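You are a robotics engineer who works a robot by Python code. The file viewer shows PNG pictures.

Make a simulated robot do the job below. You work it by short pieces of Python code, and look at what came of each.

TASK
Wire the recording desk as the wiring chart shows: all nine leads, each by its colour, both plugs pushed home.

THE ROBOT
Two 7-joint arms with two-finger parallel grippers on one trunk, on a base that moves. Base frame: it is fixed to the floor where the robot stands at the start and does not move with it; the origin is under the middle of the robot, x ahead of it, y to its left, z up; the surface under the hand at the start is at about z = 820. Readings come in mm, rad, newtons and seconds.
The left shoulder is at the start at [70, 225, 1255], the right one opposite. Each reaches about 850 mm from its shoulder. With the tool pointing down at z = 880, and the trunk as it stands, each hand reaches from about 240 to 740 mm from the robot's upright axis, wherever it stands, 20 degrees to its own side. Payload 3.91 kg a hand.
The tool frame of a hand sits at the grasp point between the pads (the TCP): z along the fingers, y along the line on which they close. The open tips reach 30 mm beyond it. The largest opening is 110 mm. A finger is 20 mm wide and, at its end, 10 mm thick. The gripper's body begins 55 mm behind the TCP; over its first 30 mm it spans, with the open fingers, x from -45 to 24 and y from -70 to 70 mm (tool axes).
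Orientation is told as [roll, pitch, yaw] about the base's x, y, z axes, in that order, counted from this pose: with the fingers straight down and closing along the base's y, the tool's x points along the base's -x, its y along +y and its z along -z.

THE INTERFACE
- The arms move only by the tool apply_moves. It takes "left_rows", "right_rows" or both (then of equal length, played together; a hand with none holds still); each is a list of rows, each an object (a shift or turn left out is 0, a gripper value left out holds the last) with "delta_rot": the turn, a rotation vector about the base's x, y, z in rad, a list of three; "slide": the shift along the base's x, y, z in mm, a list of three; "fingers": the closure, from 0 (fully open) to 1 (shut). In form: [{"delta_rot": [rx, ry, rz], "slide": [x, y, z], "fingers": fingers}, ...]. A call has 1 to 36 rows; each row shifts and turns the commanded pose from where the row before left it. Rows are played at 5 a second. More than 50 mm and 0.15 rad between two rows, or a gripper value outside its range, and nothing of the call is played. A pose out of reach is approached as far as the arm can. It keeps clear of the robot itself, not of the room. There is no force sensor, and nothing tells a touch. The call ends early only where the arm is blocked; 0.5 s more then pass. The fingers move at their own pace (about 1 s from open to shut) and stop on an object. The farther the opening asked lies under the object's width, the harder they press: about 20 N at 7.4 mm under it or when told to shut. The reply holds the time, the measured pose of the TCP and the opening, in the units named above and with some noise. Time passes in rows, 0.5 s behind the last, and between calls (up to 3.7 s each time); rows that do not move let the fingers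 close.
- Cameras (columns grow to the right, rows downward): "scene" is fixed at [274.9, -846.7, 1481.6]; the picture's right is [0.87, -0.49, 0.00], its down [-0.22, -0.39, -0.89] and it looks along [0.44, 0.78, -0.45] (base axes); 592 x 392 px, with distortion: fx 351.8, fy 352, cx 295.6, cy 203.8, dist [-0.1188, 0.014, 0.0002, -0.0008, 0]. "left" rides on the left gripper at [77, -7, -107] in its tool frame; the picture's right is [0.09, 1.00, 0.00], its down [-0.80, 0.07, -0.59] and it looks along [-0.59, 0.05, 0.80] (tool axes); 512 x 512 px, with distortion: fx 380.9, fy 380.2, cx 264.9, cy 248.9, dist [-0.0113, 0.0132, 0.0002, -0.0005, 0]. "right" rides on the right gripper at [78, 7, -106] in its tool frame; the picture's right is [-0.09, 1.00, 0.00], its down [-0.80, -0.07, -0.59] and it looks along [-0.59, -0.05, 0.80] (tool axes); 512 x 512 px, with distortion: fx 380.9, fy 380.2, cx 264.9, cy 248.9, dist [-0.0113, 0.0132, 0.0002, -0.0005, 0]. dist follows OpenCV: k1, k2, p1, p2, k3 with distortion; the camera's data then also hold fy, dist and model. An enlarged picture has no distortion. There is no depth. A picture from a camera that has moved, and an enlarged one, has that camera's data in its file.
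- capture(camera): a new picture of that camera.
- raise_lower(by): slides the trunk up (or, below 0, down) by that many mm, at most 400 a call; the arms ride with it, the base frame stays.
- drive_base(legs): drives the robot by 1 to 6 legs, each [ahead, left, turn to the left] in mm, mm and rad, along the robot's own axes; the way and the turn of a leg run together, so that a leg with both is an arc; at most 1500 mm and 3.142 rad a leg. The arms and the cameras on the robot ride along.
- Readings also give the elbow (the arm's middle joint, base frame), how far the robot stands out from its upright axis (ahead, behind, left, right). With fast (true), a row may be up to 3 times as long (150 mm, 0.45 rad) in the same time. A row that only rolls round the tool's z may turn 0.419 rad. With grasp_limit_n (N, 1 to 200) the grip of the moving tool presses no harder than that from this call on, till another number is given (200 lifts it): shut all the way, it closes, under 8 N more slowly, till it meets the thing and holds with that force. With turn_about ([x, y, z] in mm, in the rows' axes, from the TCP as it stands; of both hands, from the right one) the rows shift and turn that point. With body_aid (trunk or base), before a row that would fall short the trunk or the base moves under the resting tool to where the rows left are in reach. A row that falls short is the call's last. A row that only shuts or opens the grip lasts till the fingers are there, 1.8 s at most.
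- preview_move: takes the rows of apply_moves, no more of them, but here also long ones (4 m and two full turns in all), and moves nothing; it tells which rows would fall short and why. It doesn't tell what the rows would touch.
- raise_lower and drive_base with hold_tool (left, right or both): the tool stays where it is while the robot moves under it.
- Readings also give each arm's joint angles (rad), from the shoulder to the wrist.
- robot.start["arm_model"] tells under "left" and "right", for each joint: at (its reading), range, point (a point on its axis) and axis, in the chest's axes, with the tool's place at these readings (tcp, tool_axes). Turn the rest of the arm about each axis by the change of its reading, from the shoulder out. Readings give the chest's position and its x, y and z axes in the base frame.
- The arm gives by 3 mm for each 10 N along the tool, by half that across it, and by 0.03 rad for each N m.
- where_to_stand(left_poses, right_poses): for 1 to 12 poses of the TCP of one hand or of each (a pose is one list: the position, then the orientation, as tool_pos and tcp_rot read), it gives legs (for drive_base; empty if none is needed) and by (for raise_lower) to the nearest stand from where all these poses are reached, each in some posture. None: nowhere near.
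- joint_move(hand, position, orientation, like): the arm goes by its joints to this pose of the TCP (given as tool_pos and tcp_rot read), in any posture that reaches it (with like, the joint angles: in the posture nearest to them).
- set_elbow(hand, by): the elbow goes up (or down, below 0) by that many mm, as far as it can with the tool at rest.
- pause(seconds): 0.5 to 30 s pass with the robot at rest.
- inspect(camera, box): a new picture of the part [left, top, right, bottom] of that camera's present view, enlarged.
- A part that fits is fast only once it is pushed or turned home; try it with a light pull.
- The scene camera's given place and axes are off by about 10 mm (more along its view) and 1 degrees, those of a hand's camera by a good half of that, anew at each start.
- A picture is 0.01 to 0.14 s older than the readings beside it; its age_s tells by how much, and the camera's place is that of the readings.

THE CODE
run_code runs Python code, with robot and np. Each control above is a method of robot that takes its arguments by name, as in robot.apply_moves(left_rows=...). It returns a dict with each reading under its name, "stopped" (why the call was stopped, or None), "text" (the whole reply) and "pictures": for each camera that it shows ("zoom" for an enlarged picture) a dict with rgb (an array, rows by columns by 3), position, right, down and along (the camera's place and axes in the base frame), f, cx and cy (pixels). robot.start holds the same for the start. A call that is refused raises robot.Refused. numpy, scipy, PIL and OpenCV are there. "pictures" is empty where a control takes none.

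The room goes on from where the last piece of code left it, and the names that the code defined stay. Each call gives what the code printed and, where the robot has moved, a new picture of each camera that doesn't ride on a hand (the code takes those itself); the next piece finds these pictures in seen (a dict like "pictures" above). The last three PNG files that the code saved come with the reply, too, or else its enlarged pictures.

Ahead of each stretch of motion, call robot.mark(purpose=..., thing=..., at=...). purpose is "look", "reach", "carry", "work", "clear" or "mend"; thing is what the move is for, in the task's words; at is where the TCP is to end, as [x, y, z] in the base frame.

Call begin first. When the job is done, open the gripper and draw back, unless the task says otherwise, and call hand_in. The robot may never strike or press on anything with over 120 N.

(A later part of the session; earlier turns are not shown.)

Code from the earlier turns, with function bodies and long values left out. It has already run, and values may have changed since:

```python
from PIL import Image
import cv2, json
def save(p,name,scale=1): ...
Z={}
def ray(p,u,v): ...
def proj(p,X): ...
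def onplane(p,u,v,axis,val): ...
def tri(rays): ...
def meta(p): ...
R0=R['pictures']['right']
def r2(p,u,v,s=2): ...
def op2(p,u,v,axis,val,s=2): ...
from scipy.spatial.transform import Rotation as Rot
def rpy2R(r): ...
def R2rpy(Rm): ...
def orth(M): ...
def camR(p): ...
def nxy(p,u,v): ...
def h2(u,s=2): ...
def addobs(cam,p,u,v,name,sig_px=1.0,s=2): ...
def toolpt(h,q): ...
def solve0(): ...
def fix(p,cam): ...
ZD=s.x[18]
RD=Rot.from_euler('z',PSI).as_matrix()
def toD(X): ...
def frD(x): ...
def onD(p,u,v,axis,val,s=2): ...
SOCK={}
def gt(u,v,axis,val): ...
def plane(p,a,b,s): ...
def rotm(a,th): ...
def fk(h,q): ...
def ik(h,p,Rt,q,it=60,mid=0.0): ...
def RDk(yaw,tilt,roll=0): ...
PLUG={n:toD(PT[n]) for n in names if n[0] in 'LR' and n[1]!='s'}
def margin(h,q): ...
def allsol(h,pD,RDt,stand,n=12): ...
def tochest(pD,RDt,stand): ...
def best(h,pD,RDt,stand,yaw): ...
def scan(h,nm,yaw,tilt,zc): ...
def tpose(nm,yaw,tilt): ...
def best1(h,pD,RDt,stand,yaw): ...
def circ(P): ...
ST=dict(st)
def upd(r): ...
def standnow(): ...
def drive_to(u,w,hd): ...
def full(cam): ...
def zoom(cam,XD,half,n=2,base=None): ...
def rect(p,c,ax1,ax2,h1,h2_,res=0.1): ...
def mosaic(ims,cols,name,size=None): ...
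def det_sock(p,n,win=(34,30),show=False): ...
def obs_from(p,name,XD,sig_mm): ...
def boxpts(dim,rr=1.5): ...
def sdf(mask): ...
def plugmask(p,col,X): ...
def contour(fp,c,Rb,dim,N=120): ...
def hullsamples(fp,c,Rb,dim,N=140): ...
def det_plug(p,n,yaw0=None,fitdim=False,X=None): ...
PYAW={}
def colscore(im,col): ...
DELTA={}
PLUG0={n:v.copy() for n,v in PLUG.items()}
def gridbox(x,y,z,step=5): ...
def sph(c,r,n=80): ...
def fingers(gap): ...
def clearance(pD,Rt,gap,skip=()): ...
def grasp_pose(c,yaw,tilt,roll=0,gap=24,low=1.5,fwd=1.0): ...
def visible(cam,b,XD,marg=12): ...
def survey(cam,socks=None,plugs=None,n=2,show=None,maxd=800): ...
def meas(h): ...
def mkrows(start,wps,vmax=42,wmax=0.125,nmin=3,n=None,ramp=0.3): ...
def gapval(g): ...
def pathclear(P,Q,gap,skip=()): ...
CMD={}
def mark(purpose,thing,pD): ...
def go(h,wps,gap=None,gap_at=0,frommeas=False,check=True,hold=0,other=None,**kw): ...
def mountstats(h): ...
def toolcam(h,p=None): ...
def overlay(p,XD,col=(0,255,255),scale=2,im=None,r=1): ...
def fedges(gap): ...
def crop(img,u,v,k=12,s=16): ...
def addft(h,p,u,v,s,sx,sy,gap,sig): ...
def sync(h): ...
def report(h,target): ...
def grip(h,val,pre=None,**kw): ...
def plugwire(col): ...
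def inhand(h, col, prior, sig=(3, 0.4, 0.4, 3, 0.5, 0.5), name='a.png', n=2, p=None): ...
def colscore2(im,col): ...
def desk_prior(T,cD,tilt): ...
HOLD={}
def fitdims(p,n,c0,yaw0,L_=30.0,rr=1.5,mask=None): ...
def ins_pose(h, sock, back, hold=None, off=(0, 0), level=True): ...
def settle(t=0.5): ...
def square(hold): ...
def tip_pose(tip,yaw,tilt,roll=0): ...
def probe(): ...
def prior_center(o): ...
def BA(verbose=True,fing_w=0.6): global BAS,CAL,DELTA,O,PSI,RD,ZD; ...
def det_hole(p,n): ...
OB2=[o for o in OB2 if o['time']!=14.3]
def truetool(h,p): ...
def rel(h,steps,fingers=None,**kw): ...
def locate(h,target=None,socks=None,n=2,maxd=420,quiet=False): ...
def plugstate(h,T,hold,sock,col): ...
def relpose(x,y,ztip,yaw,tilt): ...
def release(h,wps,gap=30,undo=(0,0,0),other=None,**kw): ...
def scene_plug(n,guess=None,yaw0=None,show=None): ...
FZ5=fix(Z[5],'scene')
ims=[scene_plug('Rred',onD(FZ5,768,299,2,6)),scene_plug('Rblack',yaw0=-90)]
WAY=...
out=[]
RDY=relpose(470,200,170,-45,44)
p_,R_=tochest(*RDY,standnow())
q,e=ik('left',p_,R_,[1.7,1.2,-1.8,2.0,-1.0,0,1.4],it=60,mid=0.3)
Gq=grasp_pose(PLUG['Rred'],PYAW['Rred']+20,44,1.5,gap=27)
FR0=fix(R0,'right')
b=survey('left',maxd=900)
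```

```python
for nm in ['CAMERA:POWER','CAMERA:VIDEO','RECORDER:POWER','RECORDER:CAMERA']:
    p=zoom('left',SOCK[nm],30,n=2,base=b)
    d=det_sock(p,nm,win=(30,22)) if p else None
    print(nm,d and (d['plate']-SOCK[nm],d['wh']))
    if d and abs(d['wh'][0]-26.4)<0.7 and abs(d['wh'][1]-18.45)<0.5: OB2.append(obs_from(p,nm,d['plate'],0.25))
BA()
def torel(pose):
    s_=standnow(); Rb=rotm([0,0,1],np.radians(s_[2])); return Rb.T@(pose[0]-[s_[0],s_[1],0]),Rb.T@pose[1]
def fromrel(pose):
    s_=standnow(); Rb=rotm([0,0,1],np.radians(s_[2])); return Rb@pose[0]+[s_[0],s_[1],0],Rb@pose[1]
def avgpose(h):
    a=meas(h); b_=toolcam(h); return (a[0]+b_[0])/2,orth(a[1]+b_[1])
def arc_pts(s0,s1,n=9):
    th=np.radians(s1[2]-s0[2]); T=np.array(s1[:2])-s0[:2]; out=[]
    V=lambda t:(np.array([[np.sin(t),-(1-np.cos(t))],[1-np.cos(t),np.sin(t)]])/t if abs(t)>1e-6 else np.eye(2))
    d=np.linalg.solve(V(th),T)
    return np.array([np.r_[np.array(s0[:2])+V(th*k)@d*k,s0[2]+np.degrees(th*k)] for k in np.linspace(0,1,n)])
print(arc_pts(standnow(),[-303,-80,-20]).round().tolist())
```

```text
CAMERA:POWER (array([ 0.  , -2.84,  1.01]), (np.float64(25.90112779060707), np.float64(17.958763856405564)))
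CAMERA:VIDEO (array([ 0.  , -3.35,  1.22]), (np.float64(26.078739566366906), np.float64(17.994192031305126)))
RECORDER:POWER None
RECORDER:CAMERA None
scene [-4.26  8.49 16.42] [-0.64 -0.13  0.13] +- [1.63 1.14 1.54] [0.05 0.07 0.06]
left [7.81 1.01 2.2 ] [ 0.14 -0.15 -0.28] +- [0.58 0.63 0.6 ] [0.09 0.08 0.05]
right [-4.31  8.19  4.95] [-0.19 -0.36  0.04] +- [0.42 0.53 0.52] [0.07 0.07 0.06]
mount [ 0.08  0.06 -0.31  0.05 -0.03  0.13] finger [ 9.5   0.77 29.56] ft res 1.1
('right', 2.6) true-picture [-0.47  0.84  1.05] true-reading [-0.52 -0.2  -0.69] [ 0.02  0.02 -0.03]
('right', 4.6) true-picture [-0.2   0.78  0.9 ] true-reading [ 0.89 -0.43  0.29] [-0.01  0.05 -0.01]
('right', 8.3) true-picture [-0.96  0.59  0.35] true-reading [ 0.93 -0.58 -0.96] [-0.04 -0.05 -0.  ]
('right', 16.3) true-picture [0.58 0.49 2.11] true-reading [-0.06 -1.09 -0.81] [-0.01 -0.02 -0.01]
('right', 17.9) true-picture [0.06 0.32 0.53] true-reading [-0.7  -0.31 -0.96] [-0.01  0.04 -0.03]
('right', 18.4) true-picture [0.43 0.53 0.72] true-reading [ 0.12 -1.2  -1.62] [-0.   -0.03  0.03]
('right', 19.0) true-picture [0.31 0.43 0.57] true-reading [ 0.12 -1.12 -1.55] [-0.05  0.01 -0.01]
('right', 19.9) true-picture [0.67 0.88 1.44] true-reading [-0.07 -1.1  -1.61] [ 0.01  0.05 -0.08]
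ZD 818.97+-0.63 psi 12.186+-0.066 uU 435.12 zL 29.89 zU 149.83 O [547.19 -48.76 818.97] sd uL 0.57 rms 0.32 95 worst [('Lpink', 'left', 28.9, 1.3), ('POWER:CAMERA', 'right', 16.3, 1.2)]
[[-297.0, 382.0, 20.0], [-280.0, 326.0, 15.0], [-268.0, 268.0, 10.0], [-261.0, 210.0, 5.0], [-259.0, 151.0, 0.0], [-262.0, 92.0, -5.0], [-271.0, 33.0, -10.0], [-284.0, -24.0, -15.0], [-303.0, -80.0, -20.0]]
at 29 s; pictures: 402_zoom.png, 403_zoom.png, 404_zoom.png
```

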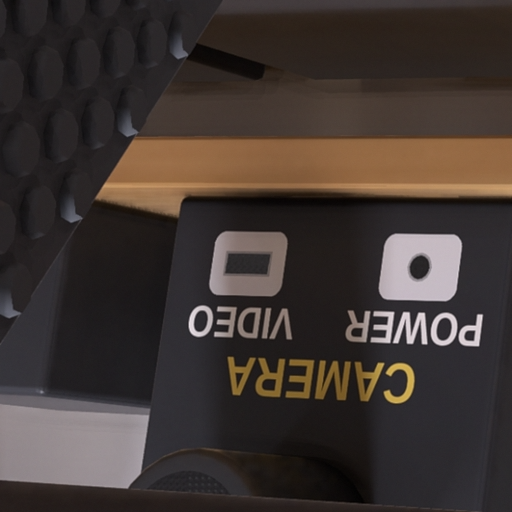

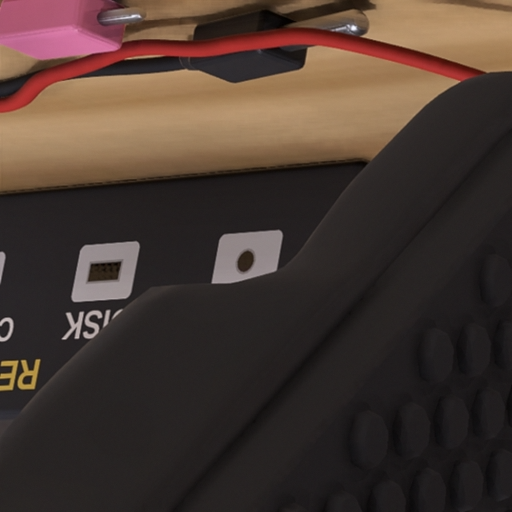

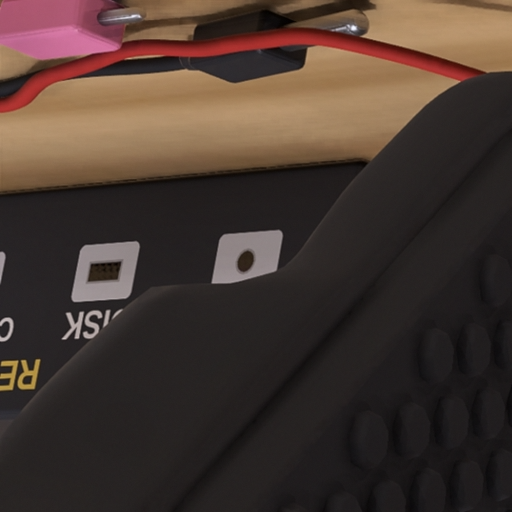

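```python
def drive_path(pts,umax=-292):
    s0=standnow()[:3]; legs=[]; keep={h:torel(CMD[h]) for h in CMD}
    for s1 in pts:
        A_=arc_pts(s0,s1,21); assert A_[1:,0].max()<umax,A_[:,0].max()
        th=np.radians(s1[2]-s0[2]); h0=np.radians(s0[2]); T=np.array(s1[:2])-s0[:2]; d=np.array([np.cos(h0)*T[0]+np.sin(h0)*T[1],-np.sin(h0)*T[0]+np.cos(h0)*T[1]])
        if abs(th)>1e-4: d=np.linalg.solve(np.array([[np.sin(th),-(1-np.cos(th))],[1-np.cos(th),np.sin(th)]])/th,d)
        legs.append([float(d[0]),float(d[1]),float(th)]); s0=np.array(s1,float)
    r=upd(robot.drive_base(legs=legs)); print('stand',standnow(),'t',ST['time'])
    for h in ('left','right'):
        CMD[h]=avgpose(h)
        if h in keep: print(h,'kept-avg',fromrel(keep[h])[0]-CMD[h][0])
    return r
r=drive_path([(-335,150,0),(-306,-80,-20)])
b=survey('left',maxd=700); save(b,'l.png',2)
b=survey('right',maxd=700); save(b,'r.png',2)
BA()
```

```text
stand [-302.49  -83.78  -20.04 1257.5 ] t 32.6
left kept-avg [ 2.27 -1.47  0.13]
right kept-avg [ 1.84 -0.71 -1.56]
left [('MIXER:OUTPUT', [1.95, -0.25]), ('MIXER:MIC', [2.33, -0.0]), ('MIXER:SPEAKER', [2.18, 0.02]), ('MICROPHONE:OUTPUT', None), ('SPEAKER:INPUT', None), ('Rblue', [0.2, 0.9], -89.7), ('Rgreen', [0.08, 1.23], -92.9), ('Rpink', [0.36, 0.76], -90.5), ('Rpurple', [-0.2, 1.34], -91.2), ('Ryellow', [-0.2, 0.9], -90.0)]
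right [('RECORDER:SOUND', None), ('MIXER:OUTPUT', None), ('MIXER:MIC', [0.3, -0.14]), ('MIXER:SPEAKER', None), ('Rblue', [0.23, 0.57], -89.8), ('Rgreen', [-0.11, 0.42], -93.4), ('Rpink', None), ('Rpurple', [0.26, 1.15], -91.2), ('Rwhite', [0.17, 1.14], -90.2), ('Ryellow', [-0.03, 0.29], -90.0)]
scene [-4.32  7.75 18.23] [-0.65 -0.16  0.12] +- [1.21 1.05 1.09] [0.04 0.05 0.05]
left [7.21 1.14 2.41] [ 0.19 -0.05 -0.27] +- [0.54 0.56 0.51] [0.07 0.07 0.05]
right [-4.23  8.16  5.03] [-0.19 -0.31  0.02] +- [0.4  0.48 0.48] [0.06 0.05 0.05]
mount [ 0.18  0.33 -0.39  0.05 -0.24  0.13] finger [ 9.49  0.75 29.59] ft res 1.2
('right', 4.6) true-picture [-0.33  0.79  0.79] true-reading [ 0.78 -0.44  0.2 ] [-0.    0.05 -0.01]
('right', 8.3) true-picture [-1.12  1.04  0.65] true-reading [ 0.79 -0.12 -0.64] [-0.05 -0.05  0.  ]
('right', 16.3) true-picture [0.35 0.69 2.33] true-reading [-0.28 -0.91 -0.57] [-0.01 -0.02 -0.  ]
('right', 17.9) true-picture [-0.08  0.44  0.64] true-reading [-0.83 -0.21 -0.84] [-0.01  0.04 -0.03]
('right', 18.4) true-picture [0.3  0.65 0.82] true-reading [-0.02 -1.11 -1.49] [-0.   -0.03  0.03]
('right', 19.0) true-picture [0.17 0.55 0.68] true-reading [-0.01 -1.02 -1.43] [-0.05  0.01 -0.01]
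('right', 19.9) true-picture [0.54 1.   1.55] true-reading [-0.2  -1.   -1.49] [ 0.01  0.05 -0.08]
('right', 32.6) true-picture [0.55 0.49 0.34] true-reading [-0.21 -0.67 -0.47] [-0.01  0.01 -0.02]
ZD 819.52+-0.52 psi 12.230+-0.049 uU 435.06 zL 29.70 zU 149.52 O [547.01 -48.79 819.52] sd uL 0.45 rms 0.32 109 worst [('POWER:CAMERA', 'right', 16.3, 1.2), ('Lpink', 'left', 28.9, 1.2)]
at 33 s; pictures: scene, l.png, r.png
```

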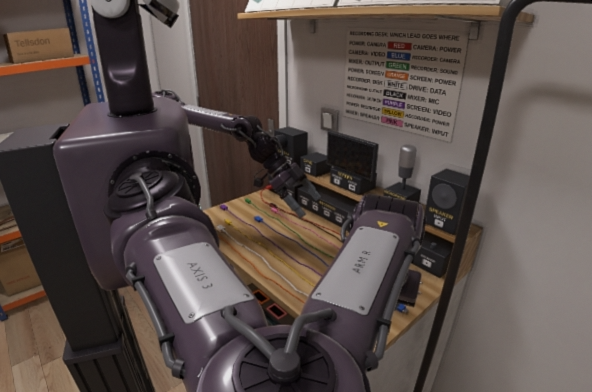

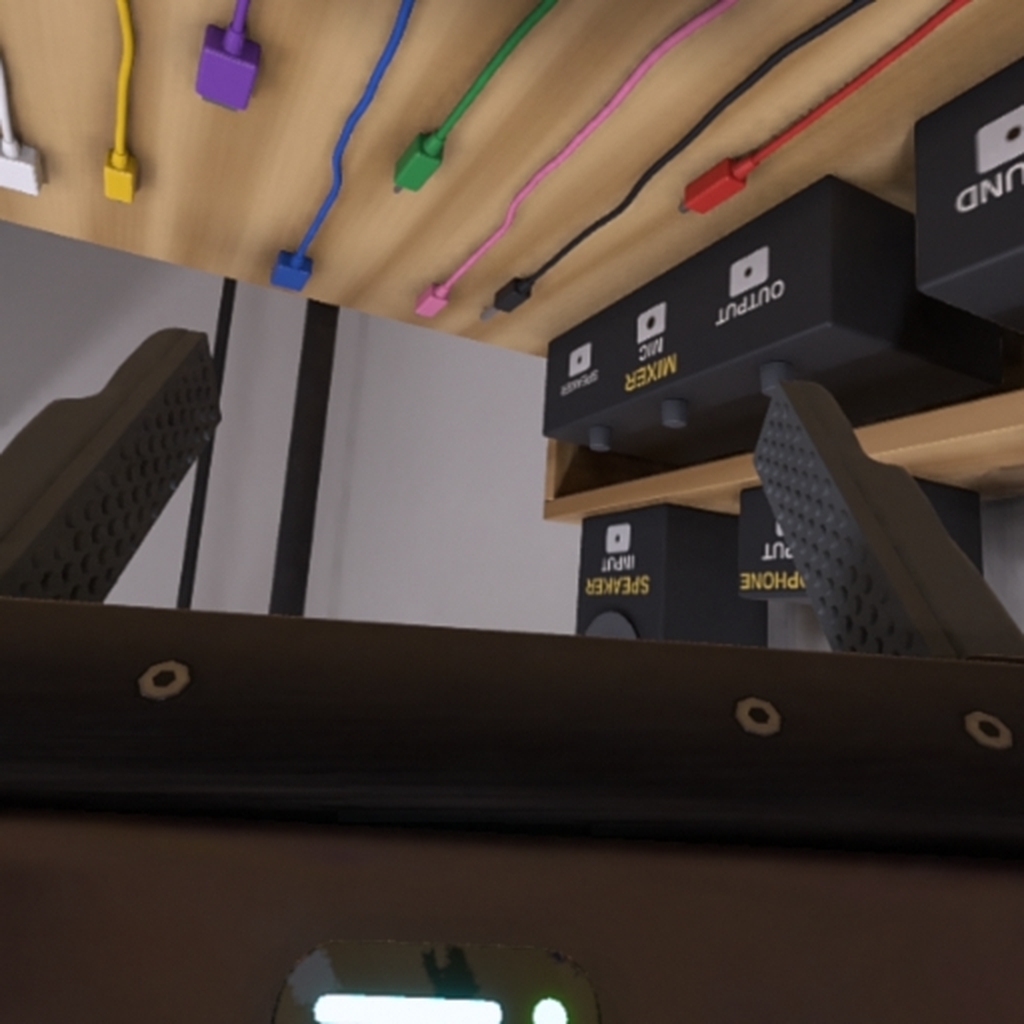

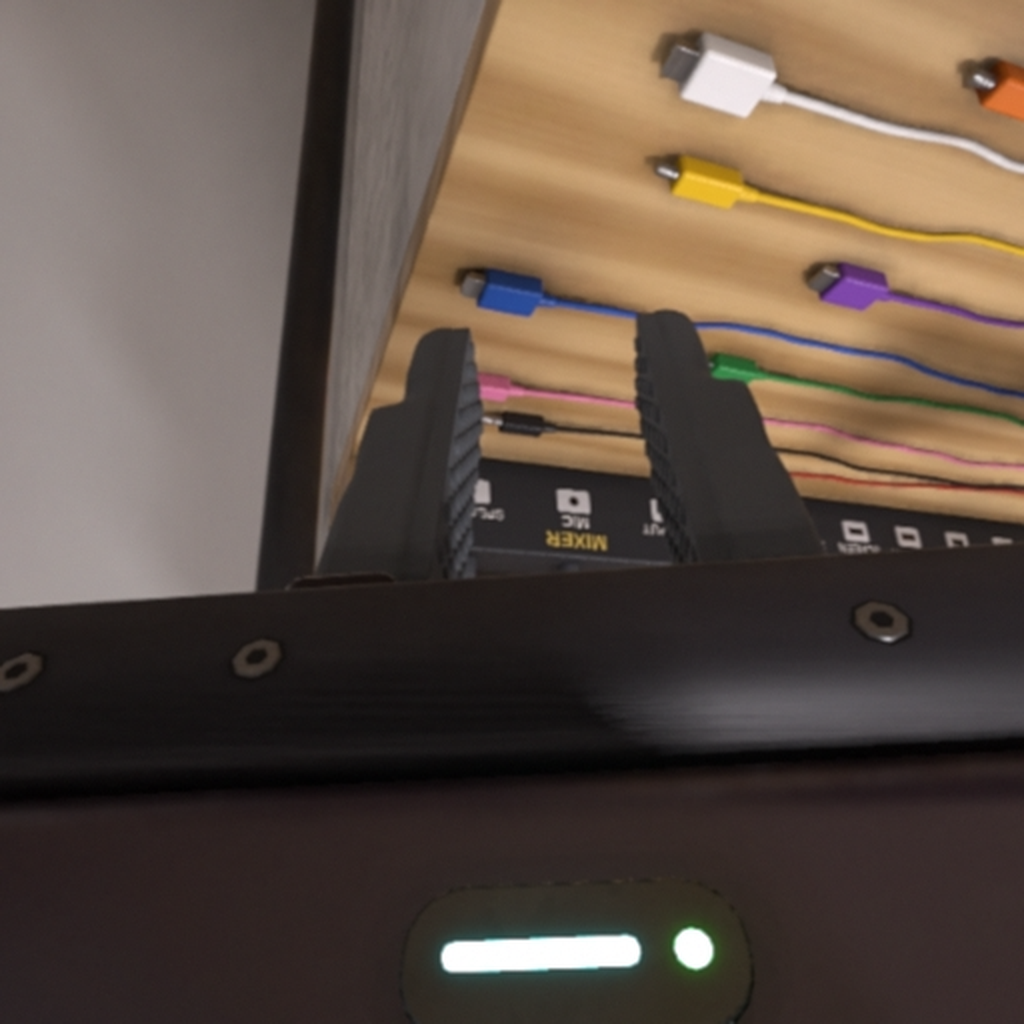

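```python
def hand_plug(h,n,guess=None,yaw0=None,n_=2):
    X=PLUG[n] if guess is None else np.array(guess,float)
    p=zoom(h,X,34,n=n_); key=(h,ST['time'])
    V=DELTA.get(key)
    if V is None: V=prior_center(dict(cam=h,t=np.array(p['position']),R=camR(p),tool=p['tool']))
    q=dict(p); q['position']=np.array(p['position'])+V[:3]; q['right'],q['down'],q['along']=(camR(p)@Rot.from_rotvec(V[3:]).as_matrix()).T
    d=det_plug(q,n,X=X,yaw0=yaw0); 
    o=toD(fix(q,h)['position']); c=o+(d['c']-o)*(6-o[2])/(d['c'][2]-o[2])
    print(n,c,'was',X,round(d['yaw'],1),'med',round(d['med'],2)); return c,d['yaw'],d['im'],q
c,y,im,q=hand_plug('left','Rred'); Image.fromarray(im).resize((900,900)).save('a.png')
G=grasp_pose(PLUG['Rred'],PYAW['Rred']+20,44,1.5,gap=27)
pre=(G[0]+[-6,8,38],G[1]); print(clearance(*G,27)[:3])
WAY=[tip_pose([335,-120,130],-62,46),tip_pose([312,110,350],-35,56),tip_pose([305,370,440],-5,58),tip_pose([315,540,360],5,52),tip_pose([335,550,230],5,46),tip_pose([375,450,165],0,44),tip_pose([398,375,152],0,44)]
def prev(h,start,segs):
    rows=[]
    for s_ in segs:
        rr,P,Q=mkrows(start,s_); print(len(rr),pathclear(P,Q,14,skip=('desk',))); 
        k=0
        while k<len(rr):
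            ch=rr[k:k+3]; k+=3; R_=np.eye(3)
            for x in ch: R_=Rot.from_rotvec(x['delta_rot']).as_matrix()@R_
            rows.append(dict(slide=np.sum([x['slide'] for x in ch],0).tolist(),delta_rot=Rot.from_matrix(R_).as_rotvec().tolist()))
        start=s_[-1]
    print(len(rows),robot.preview_move(**{h+'_rows':rows})['text'])
prev('left',CMD['left'],[[pre],[G],WAY,[tip_pose([425,375,152],0,44)]])
```

```text
Rred [ 360.57 -170.35    6.  ] was [ 361.49 -171.52    5.41] -90.8 med 0.17
[('fing:desk', 1.5), ('body:rec', 5.3), ('fing:mixer', 13.9)]
8 (('body:rec', 23.5), 8)
3 (('body:rec', 5.3), 3)
41 (('body:rec', 5.3), 0)
3 (('fing:lens', 2.3), 3)
19 every row is in reach
at 33 s; pictures: scene, a.png
```

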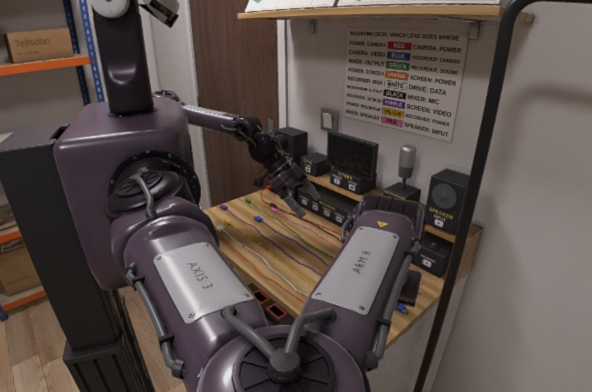

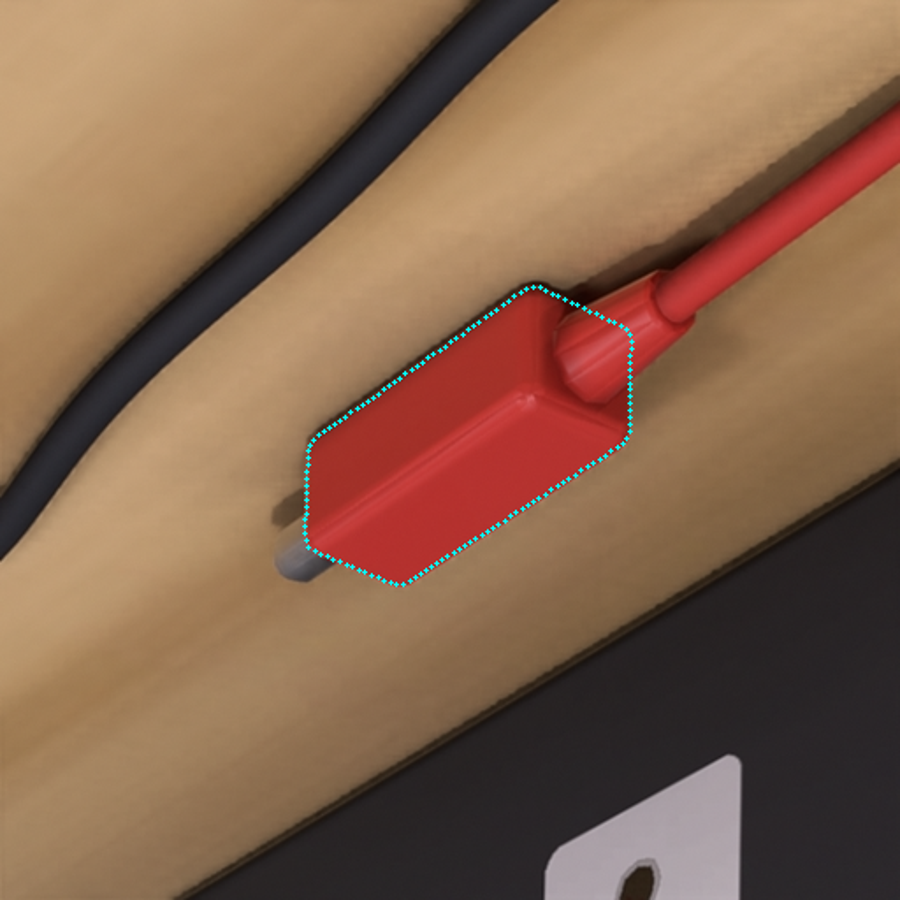

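```python
mark('reach','red lead, second plug',G[0])
r=go('left',[pre],gap=27,gap_at=0,hold=1)
T,b=locate('left'); save(b,'l.png',2)
c,y,im,q=hand_plug('left','Rred')
tip=T[0]+30*T[1][:,2]
pz=zoom('left',tip,30,n=2,base=b); save(pz,'a.png',2)
Image.fromarray(rect(fix(b,'left') if False else b,[c[0],c[1],2],(0,-1,0),(-1,0,0),60,45,0.15)[0]).save('b.png')
```

```text
left 9 rows t 34.7 err [ 0.6   0.5  -1.06] [ 0.08  0.04 -0.02] gap 26.9 q [ 1.13  0.82 -1.48  1.36 -0.57  0.08  1.09]
locate [('MIXER:MIC', [2.1, 0.3]), ('MIXER:SPEAKER', [-1.2, -0.3])] [('MIXER:OUTPUT', None)] shift [ 0.17  0.37 -0.3 ] sd [0.33 0.64 0.29] true-cmd [ 0.8   0.97 -1.37]
Rred [ 360.73 -169.7     6.  ] was [ 361.49 -171.52    5.41] -91.2 med 0.12
at 35 s; pictures: scene, l.png, a.png, b.png
```

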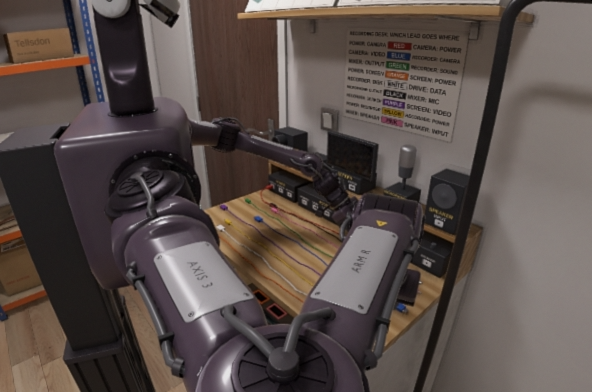

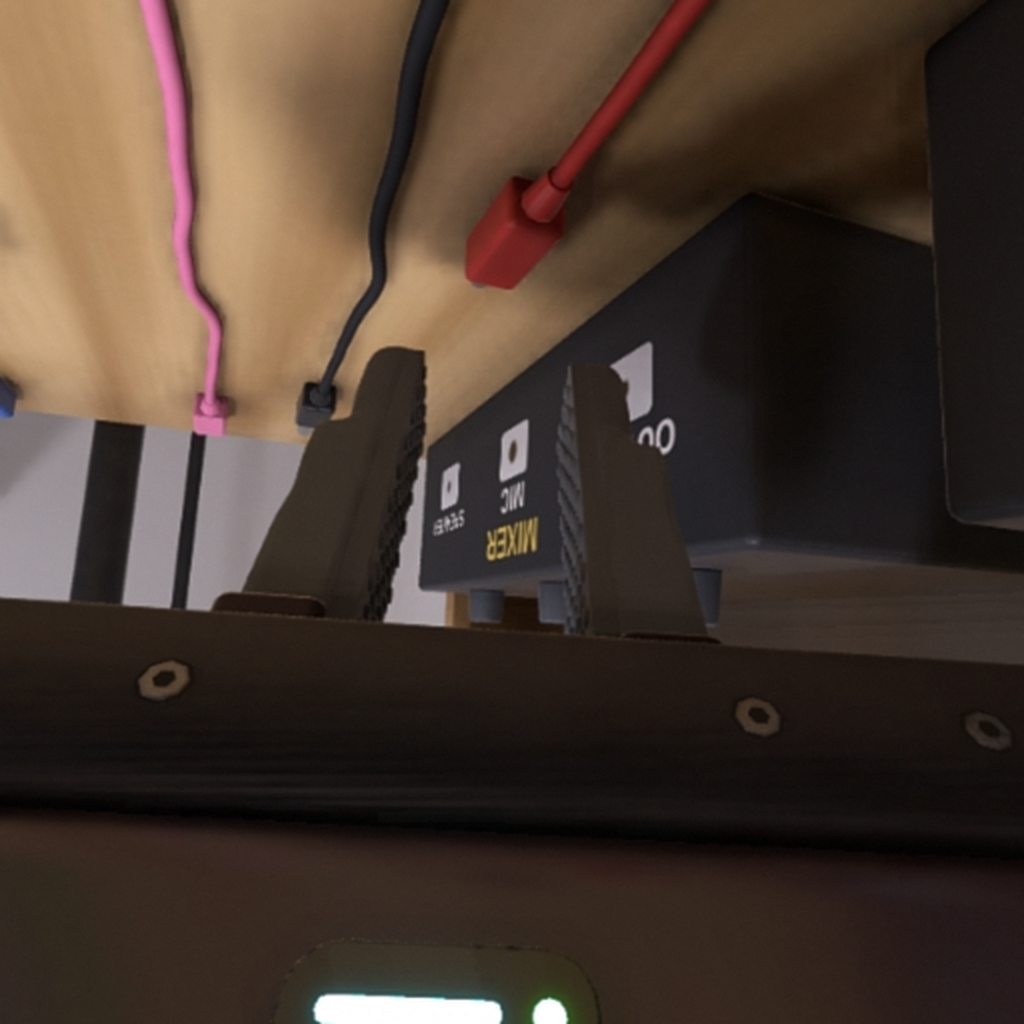

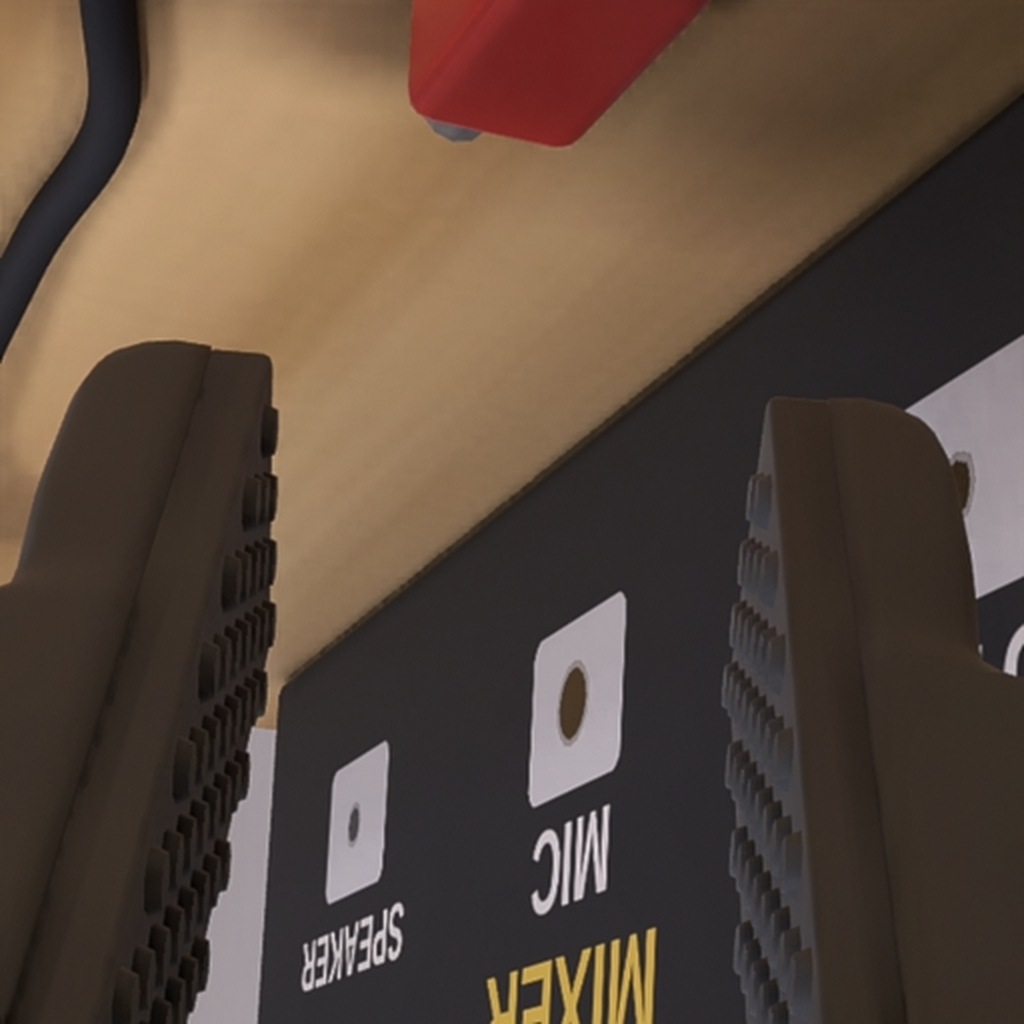

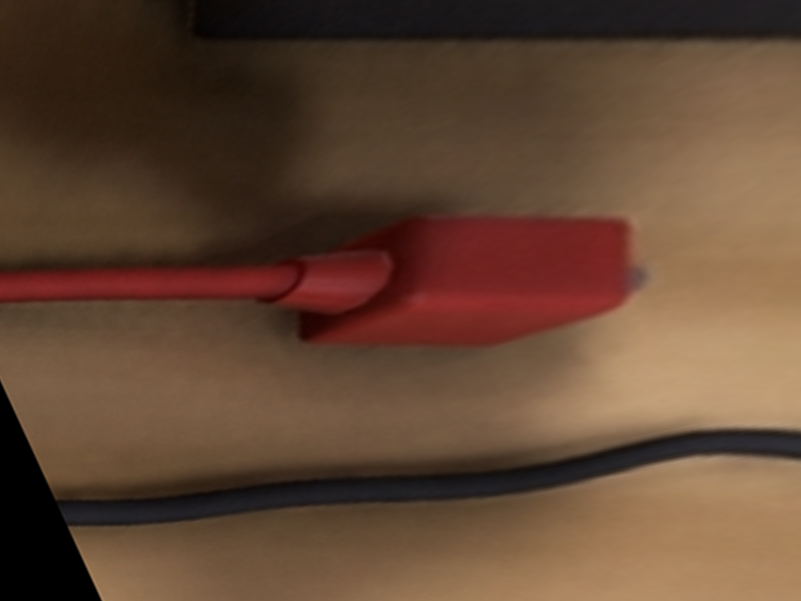

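```python
addft('left',pz,270,355,2,1,-1,27,0.15); addft('left',pz,769,399,2,1,1,27,0.15)
def add_plug_obs(h,n,key):
    p=zoom(h,PLUG[n],34,n=2); d=det_plug(p,n); PLUG0.setdefault(key,PLUG[n].copy()); OB2.append(obs_from(p,key,d['c'],0.3)); return d
add_plug_obs('left','Rred','Rred2')
BA()
T=truetool('left',b); print(T[0]-CMD['left'][0]); c,y,im,q=hand_plug('left','Rred')
print(PLUG0['Rred2'])
```

```text
scene [-4.26  7.69 18.01] [-0.65 -0.16  0.13] +- [1.19 1.04 1.09] [0.04 0.05 0.05]
left [7.41 1.09 2.48] [ 0.19 -0.09 -0.27] +- [0.48 0.54 0.51] [0.07 0.07 0.05]
right [-4.15  8.17  5.  ] [-0.18 -0.32  0.02] +- [0.4  0.47 0.45] [0.06 0.05 0.05]
mount [ 0.12  0.29 -0.44 -0.   -0.29  0.21] finger [ 9.49  0.72 29.57] ft res 1.2
('right', 4.6) true-picture [-0.29  0.73  0.82] true-reading [ 0.74 -0.3   0.23] [-0.    0.05 -0.01]
('right', 8.3) true-picture [-1.08  0.99  0.64] true-reading [ 0.63 -0.13 -0.67] [-0.05 -0.04  0.  ]
('right', 16.3) true-picture [0.35 0.57 2.33] true-reading [-0.28 -0.82 -0.57] [-0.01 -0.02 -0.01]
('right', 17.9) true-picture [-0.08  0.32  0.65] true-reading [-0.84 -0.12 -0.83] [-0.01  0.04 -0.03]
('right', 18.4) true-picture [0.29 0.53 0.83] true-reading [-0.02 -1.02 -1.49] [-0.   -0.03  0.03]
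('right', 19.0) true-picture [0.17 0.42 0.69] true-reading [-0.01 -0.93 -1.42] [-0.05  0.01 -0.01]
('right', 19.9) true-picture [0.53 0.87 1.55] true-reading [-0.2  -0.92 -1.48] [ 0.01  0.05 -0.08]
('right', 32.6) true-picture [0.54 0.37 0.32] true-reading [-0.3  -0.59 -0.48] [-0.01  0.01 -0.02]
ZD 819.52+-0.50 psi 12.223+-0.044 uU 435.09 zL 29.71 zU 149.52 O [546.94 -48.81 819.52] sd uL 0.41 rms 0.34 112 worst [('MIXER:MIC', 'left', 34.7, 1.4), ('Lpink', 'left', 28.9, 1.2)]
[ 0.78  0.9  -1.37]
Rred [ 360.85 -169.83    6.  ] was [ 361.58 -171.48    5.41] -91.2 med 0.12
[ 360.86 -169.86    6.  ]
at 35 s; pictures: 473_zoom.png, 475_zoom.png, 476_zoom.png
```

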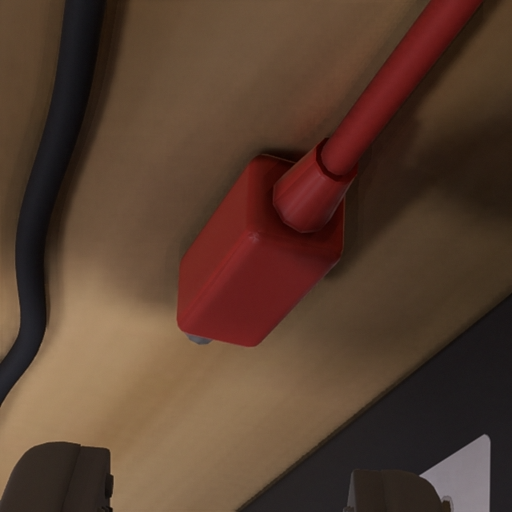

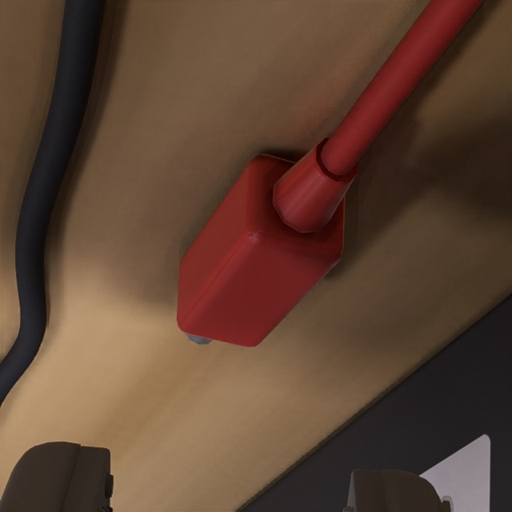

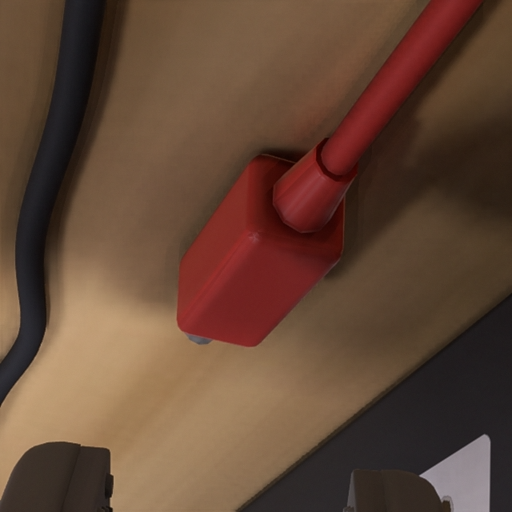

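```python
PLUG['Rred']=c; PYAW['Rred']=y
CMD['left']=T
G=grasp_pose(c,y+20,44,1.5,gap=27,low=1.2,fwd=2.0); print(clearance(*G,27)[:3])
r=go('left',[(G[0]+[-1,1,16],G[1]),G],vmax=15,hold=1)
T,b=locate('left'); save(b,'l.png',2)
c2,y2,im,q=hand_plug('left','Rred')
tip=T[0]+30*T[1][:,2]; print('tip',tip,'target',G[0]+30*G[1][:,2])
Image.fromarray(im).resize((1000,1000)).save('a.png')
```

```text
[('fing:desk', 1.2), ('body:rec', 5.3), ('fing:mixer', 14.2)]
left 5 rows t 35.9 err [-0.9  -3.11  0.44] [ 0.05  0.16 -0.08] gap 26.9 q [ 1.08  0.74 -1.49  1.24 -0.52  0.1   1.05]
locate [('MIXER:MIC', [-0.1, -0.2]), ('MIXER:SPEAKER', [0.4, 0.1])] [('MIXER:OUTPUT', None)] shift [ 0.62  0.18 -0.37] sd [0.33 0.64 0.26] true-cmd [-0.11 -1.33  0.21]
Rred [ 361.16 -170.41    6.  ] was [ 360.85 -169.83    6.  ] -91.2 med 0.11
tip [ 361.25 -173.06    8.93] target [ 361.43 -171.74    8.76]
at 36 s; pictures: scene, l.png, a.png
```

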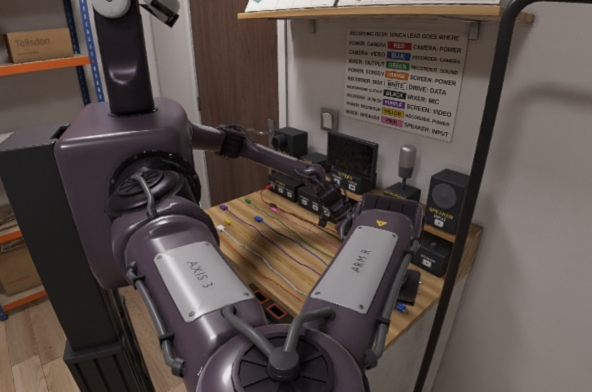

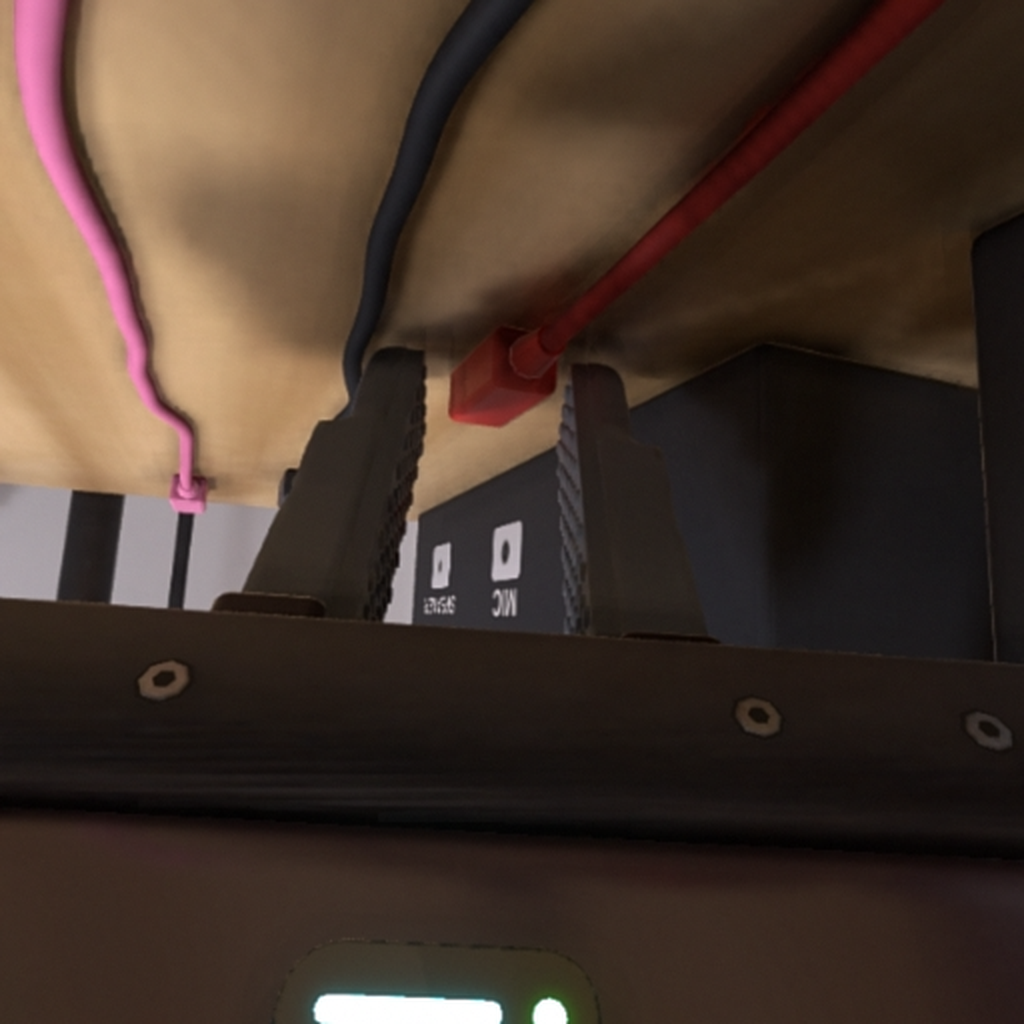

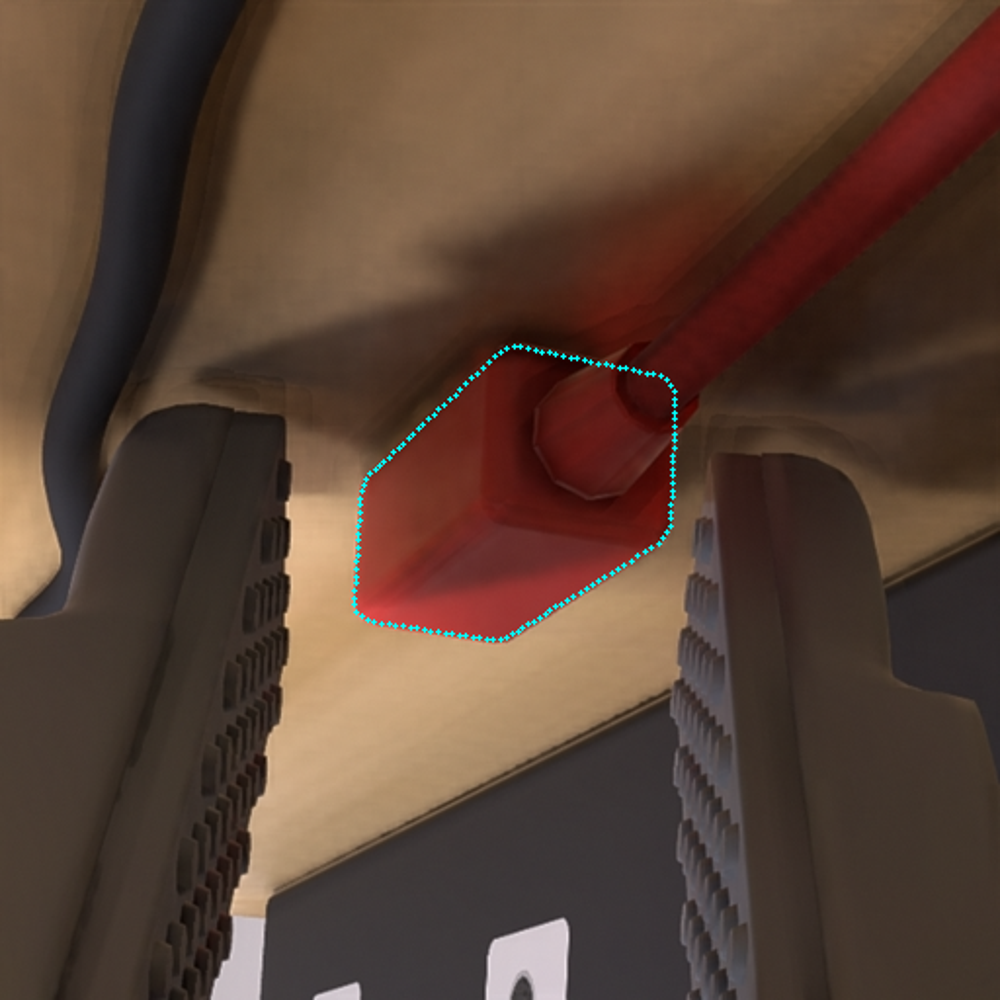

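```python
r=grip('left',1.0)
T,b=locate('left')
pri=desk_prior(T,np.array([c2[0],c2[1],6.1]),44)
HOLD['left'],p1=inhand('left','red',pri,sig=(3,.4,.4,3,1.0,.5))
```

```text
t 36.6 gap 12.3
locate [('MIXER:MIC', [0.4, -0.2])] [('MIXER:OUTPUT', None), ('MIXER:SPEAKER', None)] shift [ 0.83  0.32 -0.44] sd [0.36 0.69 0.27] true-cmd [-0.8   0.04  0.93]
inhand shift [ 1.32  0.01  0.21  0.39 -0.04  0.01] c [ 2.39  0.01 32.61] med 0.1
at 37 s; pictures: scene, a.png
```

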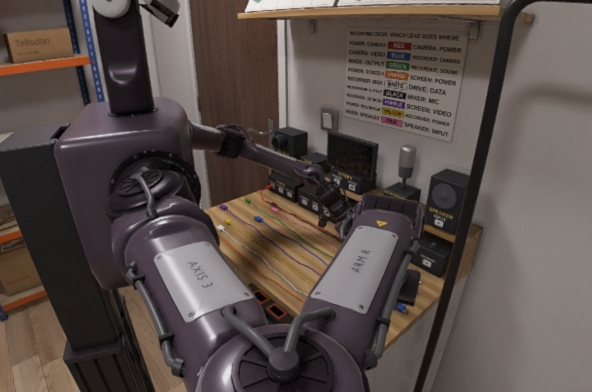

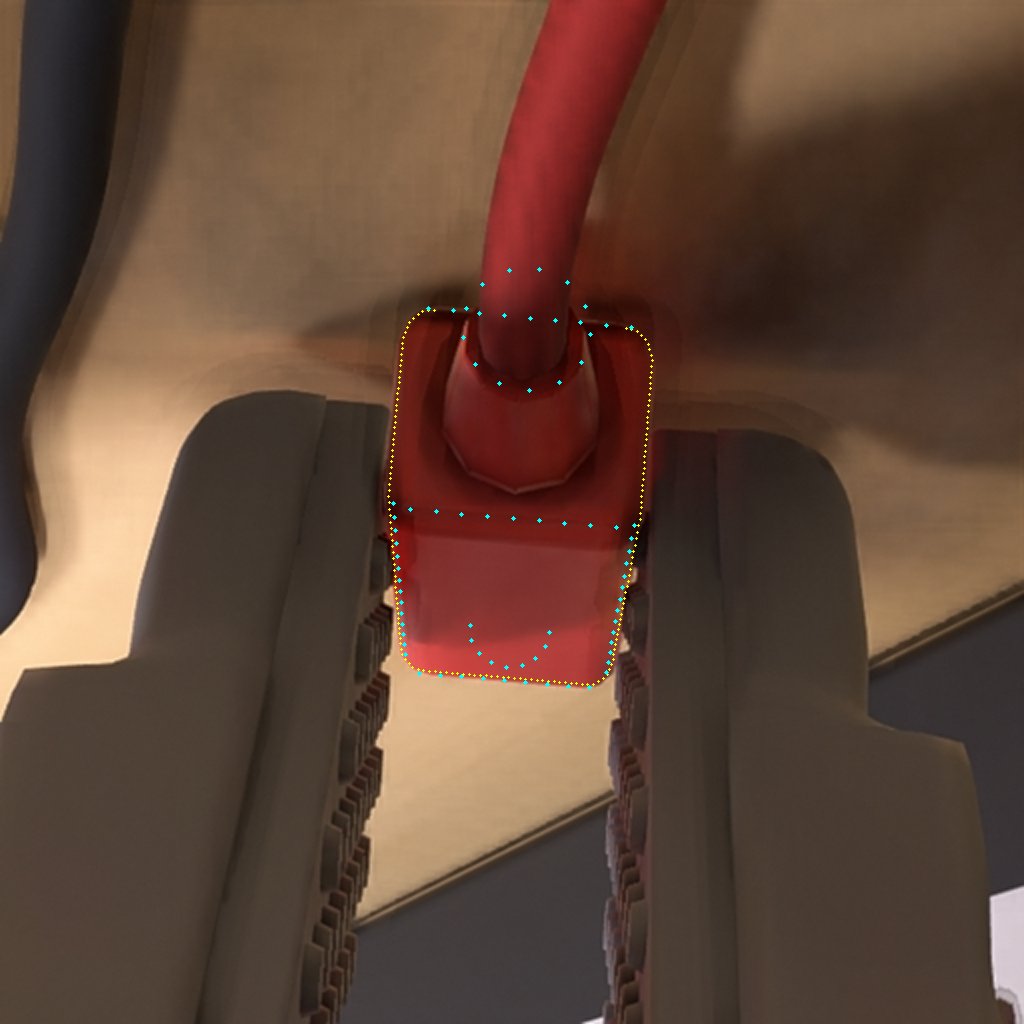

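```python
HOLD['left']=square(HOLD['left']); CMD['left']=T
mark('carry','red lead, plug to CAMERA: POWER',ins_pose('left','CAMERA:POWER',0)[0])
W1=[tip_pose([352,-160,45],-69,44),tip_pose([335,-95,160],-58,47),tip_pose([315,120,360],-33,56),tip_pose([308,380,440],-5,58),tip_pose([318,520,385],4,53)]
_,P,Q=mkrows(CMD['left'],W1,ramp=0.2); print(len(P),pathclear(P,Q,13,skip=('desk',)))
tips=P+30*Q[:,:,2]; print(np.linalg.norm(tips-[370,380,30],axis=1).round())
r=go('left',W1,ramp=0.2)
r=robot.inspect(camera='scene',box=[170,60,400,260]); save(r['pictures']['zoom'],'a.png',2)
b=full('right'); save(b,'r.png',2)
```

```text
27 (('body:rec', 6.0), 0)
[552. 551. 547. 541. 532. 519. 504. 489. 475. 463. 451. 441. 433. 427. 422. 420. 419. 419. 420. 418. 414. 406. 397. 391. 387. 386. 385.]
left 26 rows t 42.7 err [ 0.12 -0.27  0.52] [-0.34  0.32 -0.02] gap 12.2 q [ 1.3   2.04 -1.04  1.4  -0.95  0.21  1.51]
at 43 s; pictures: scene, a.png, r.png
```

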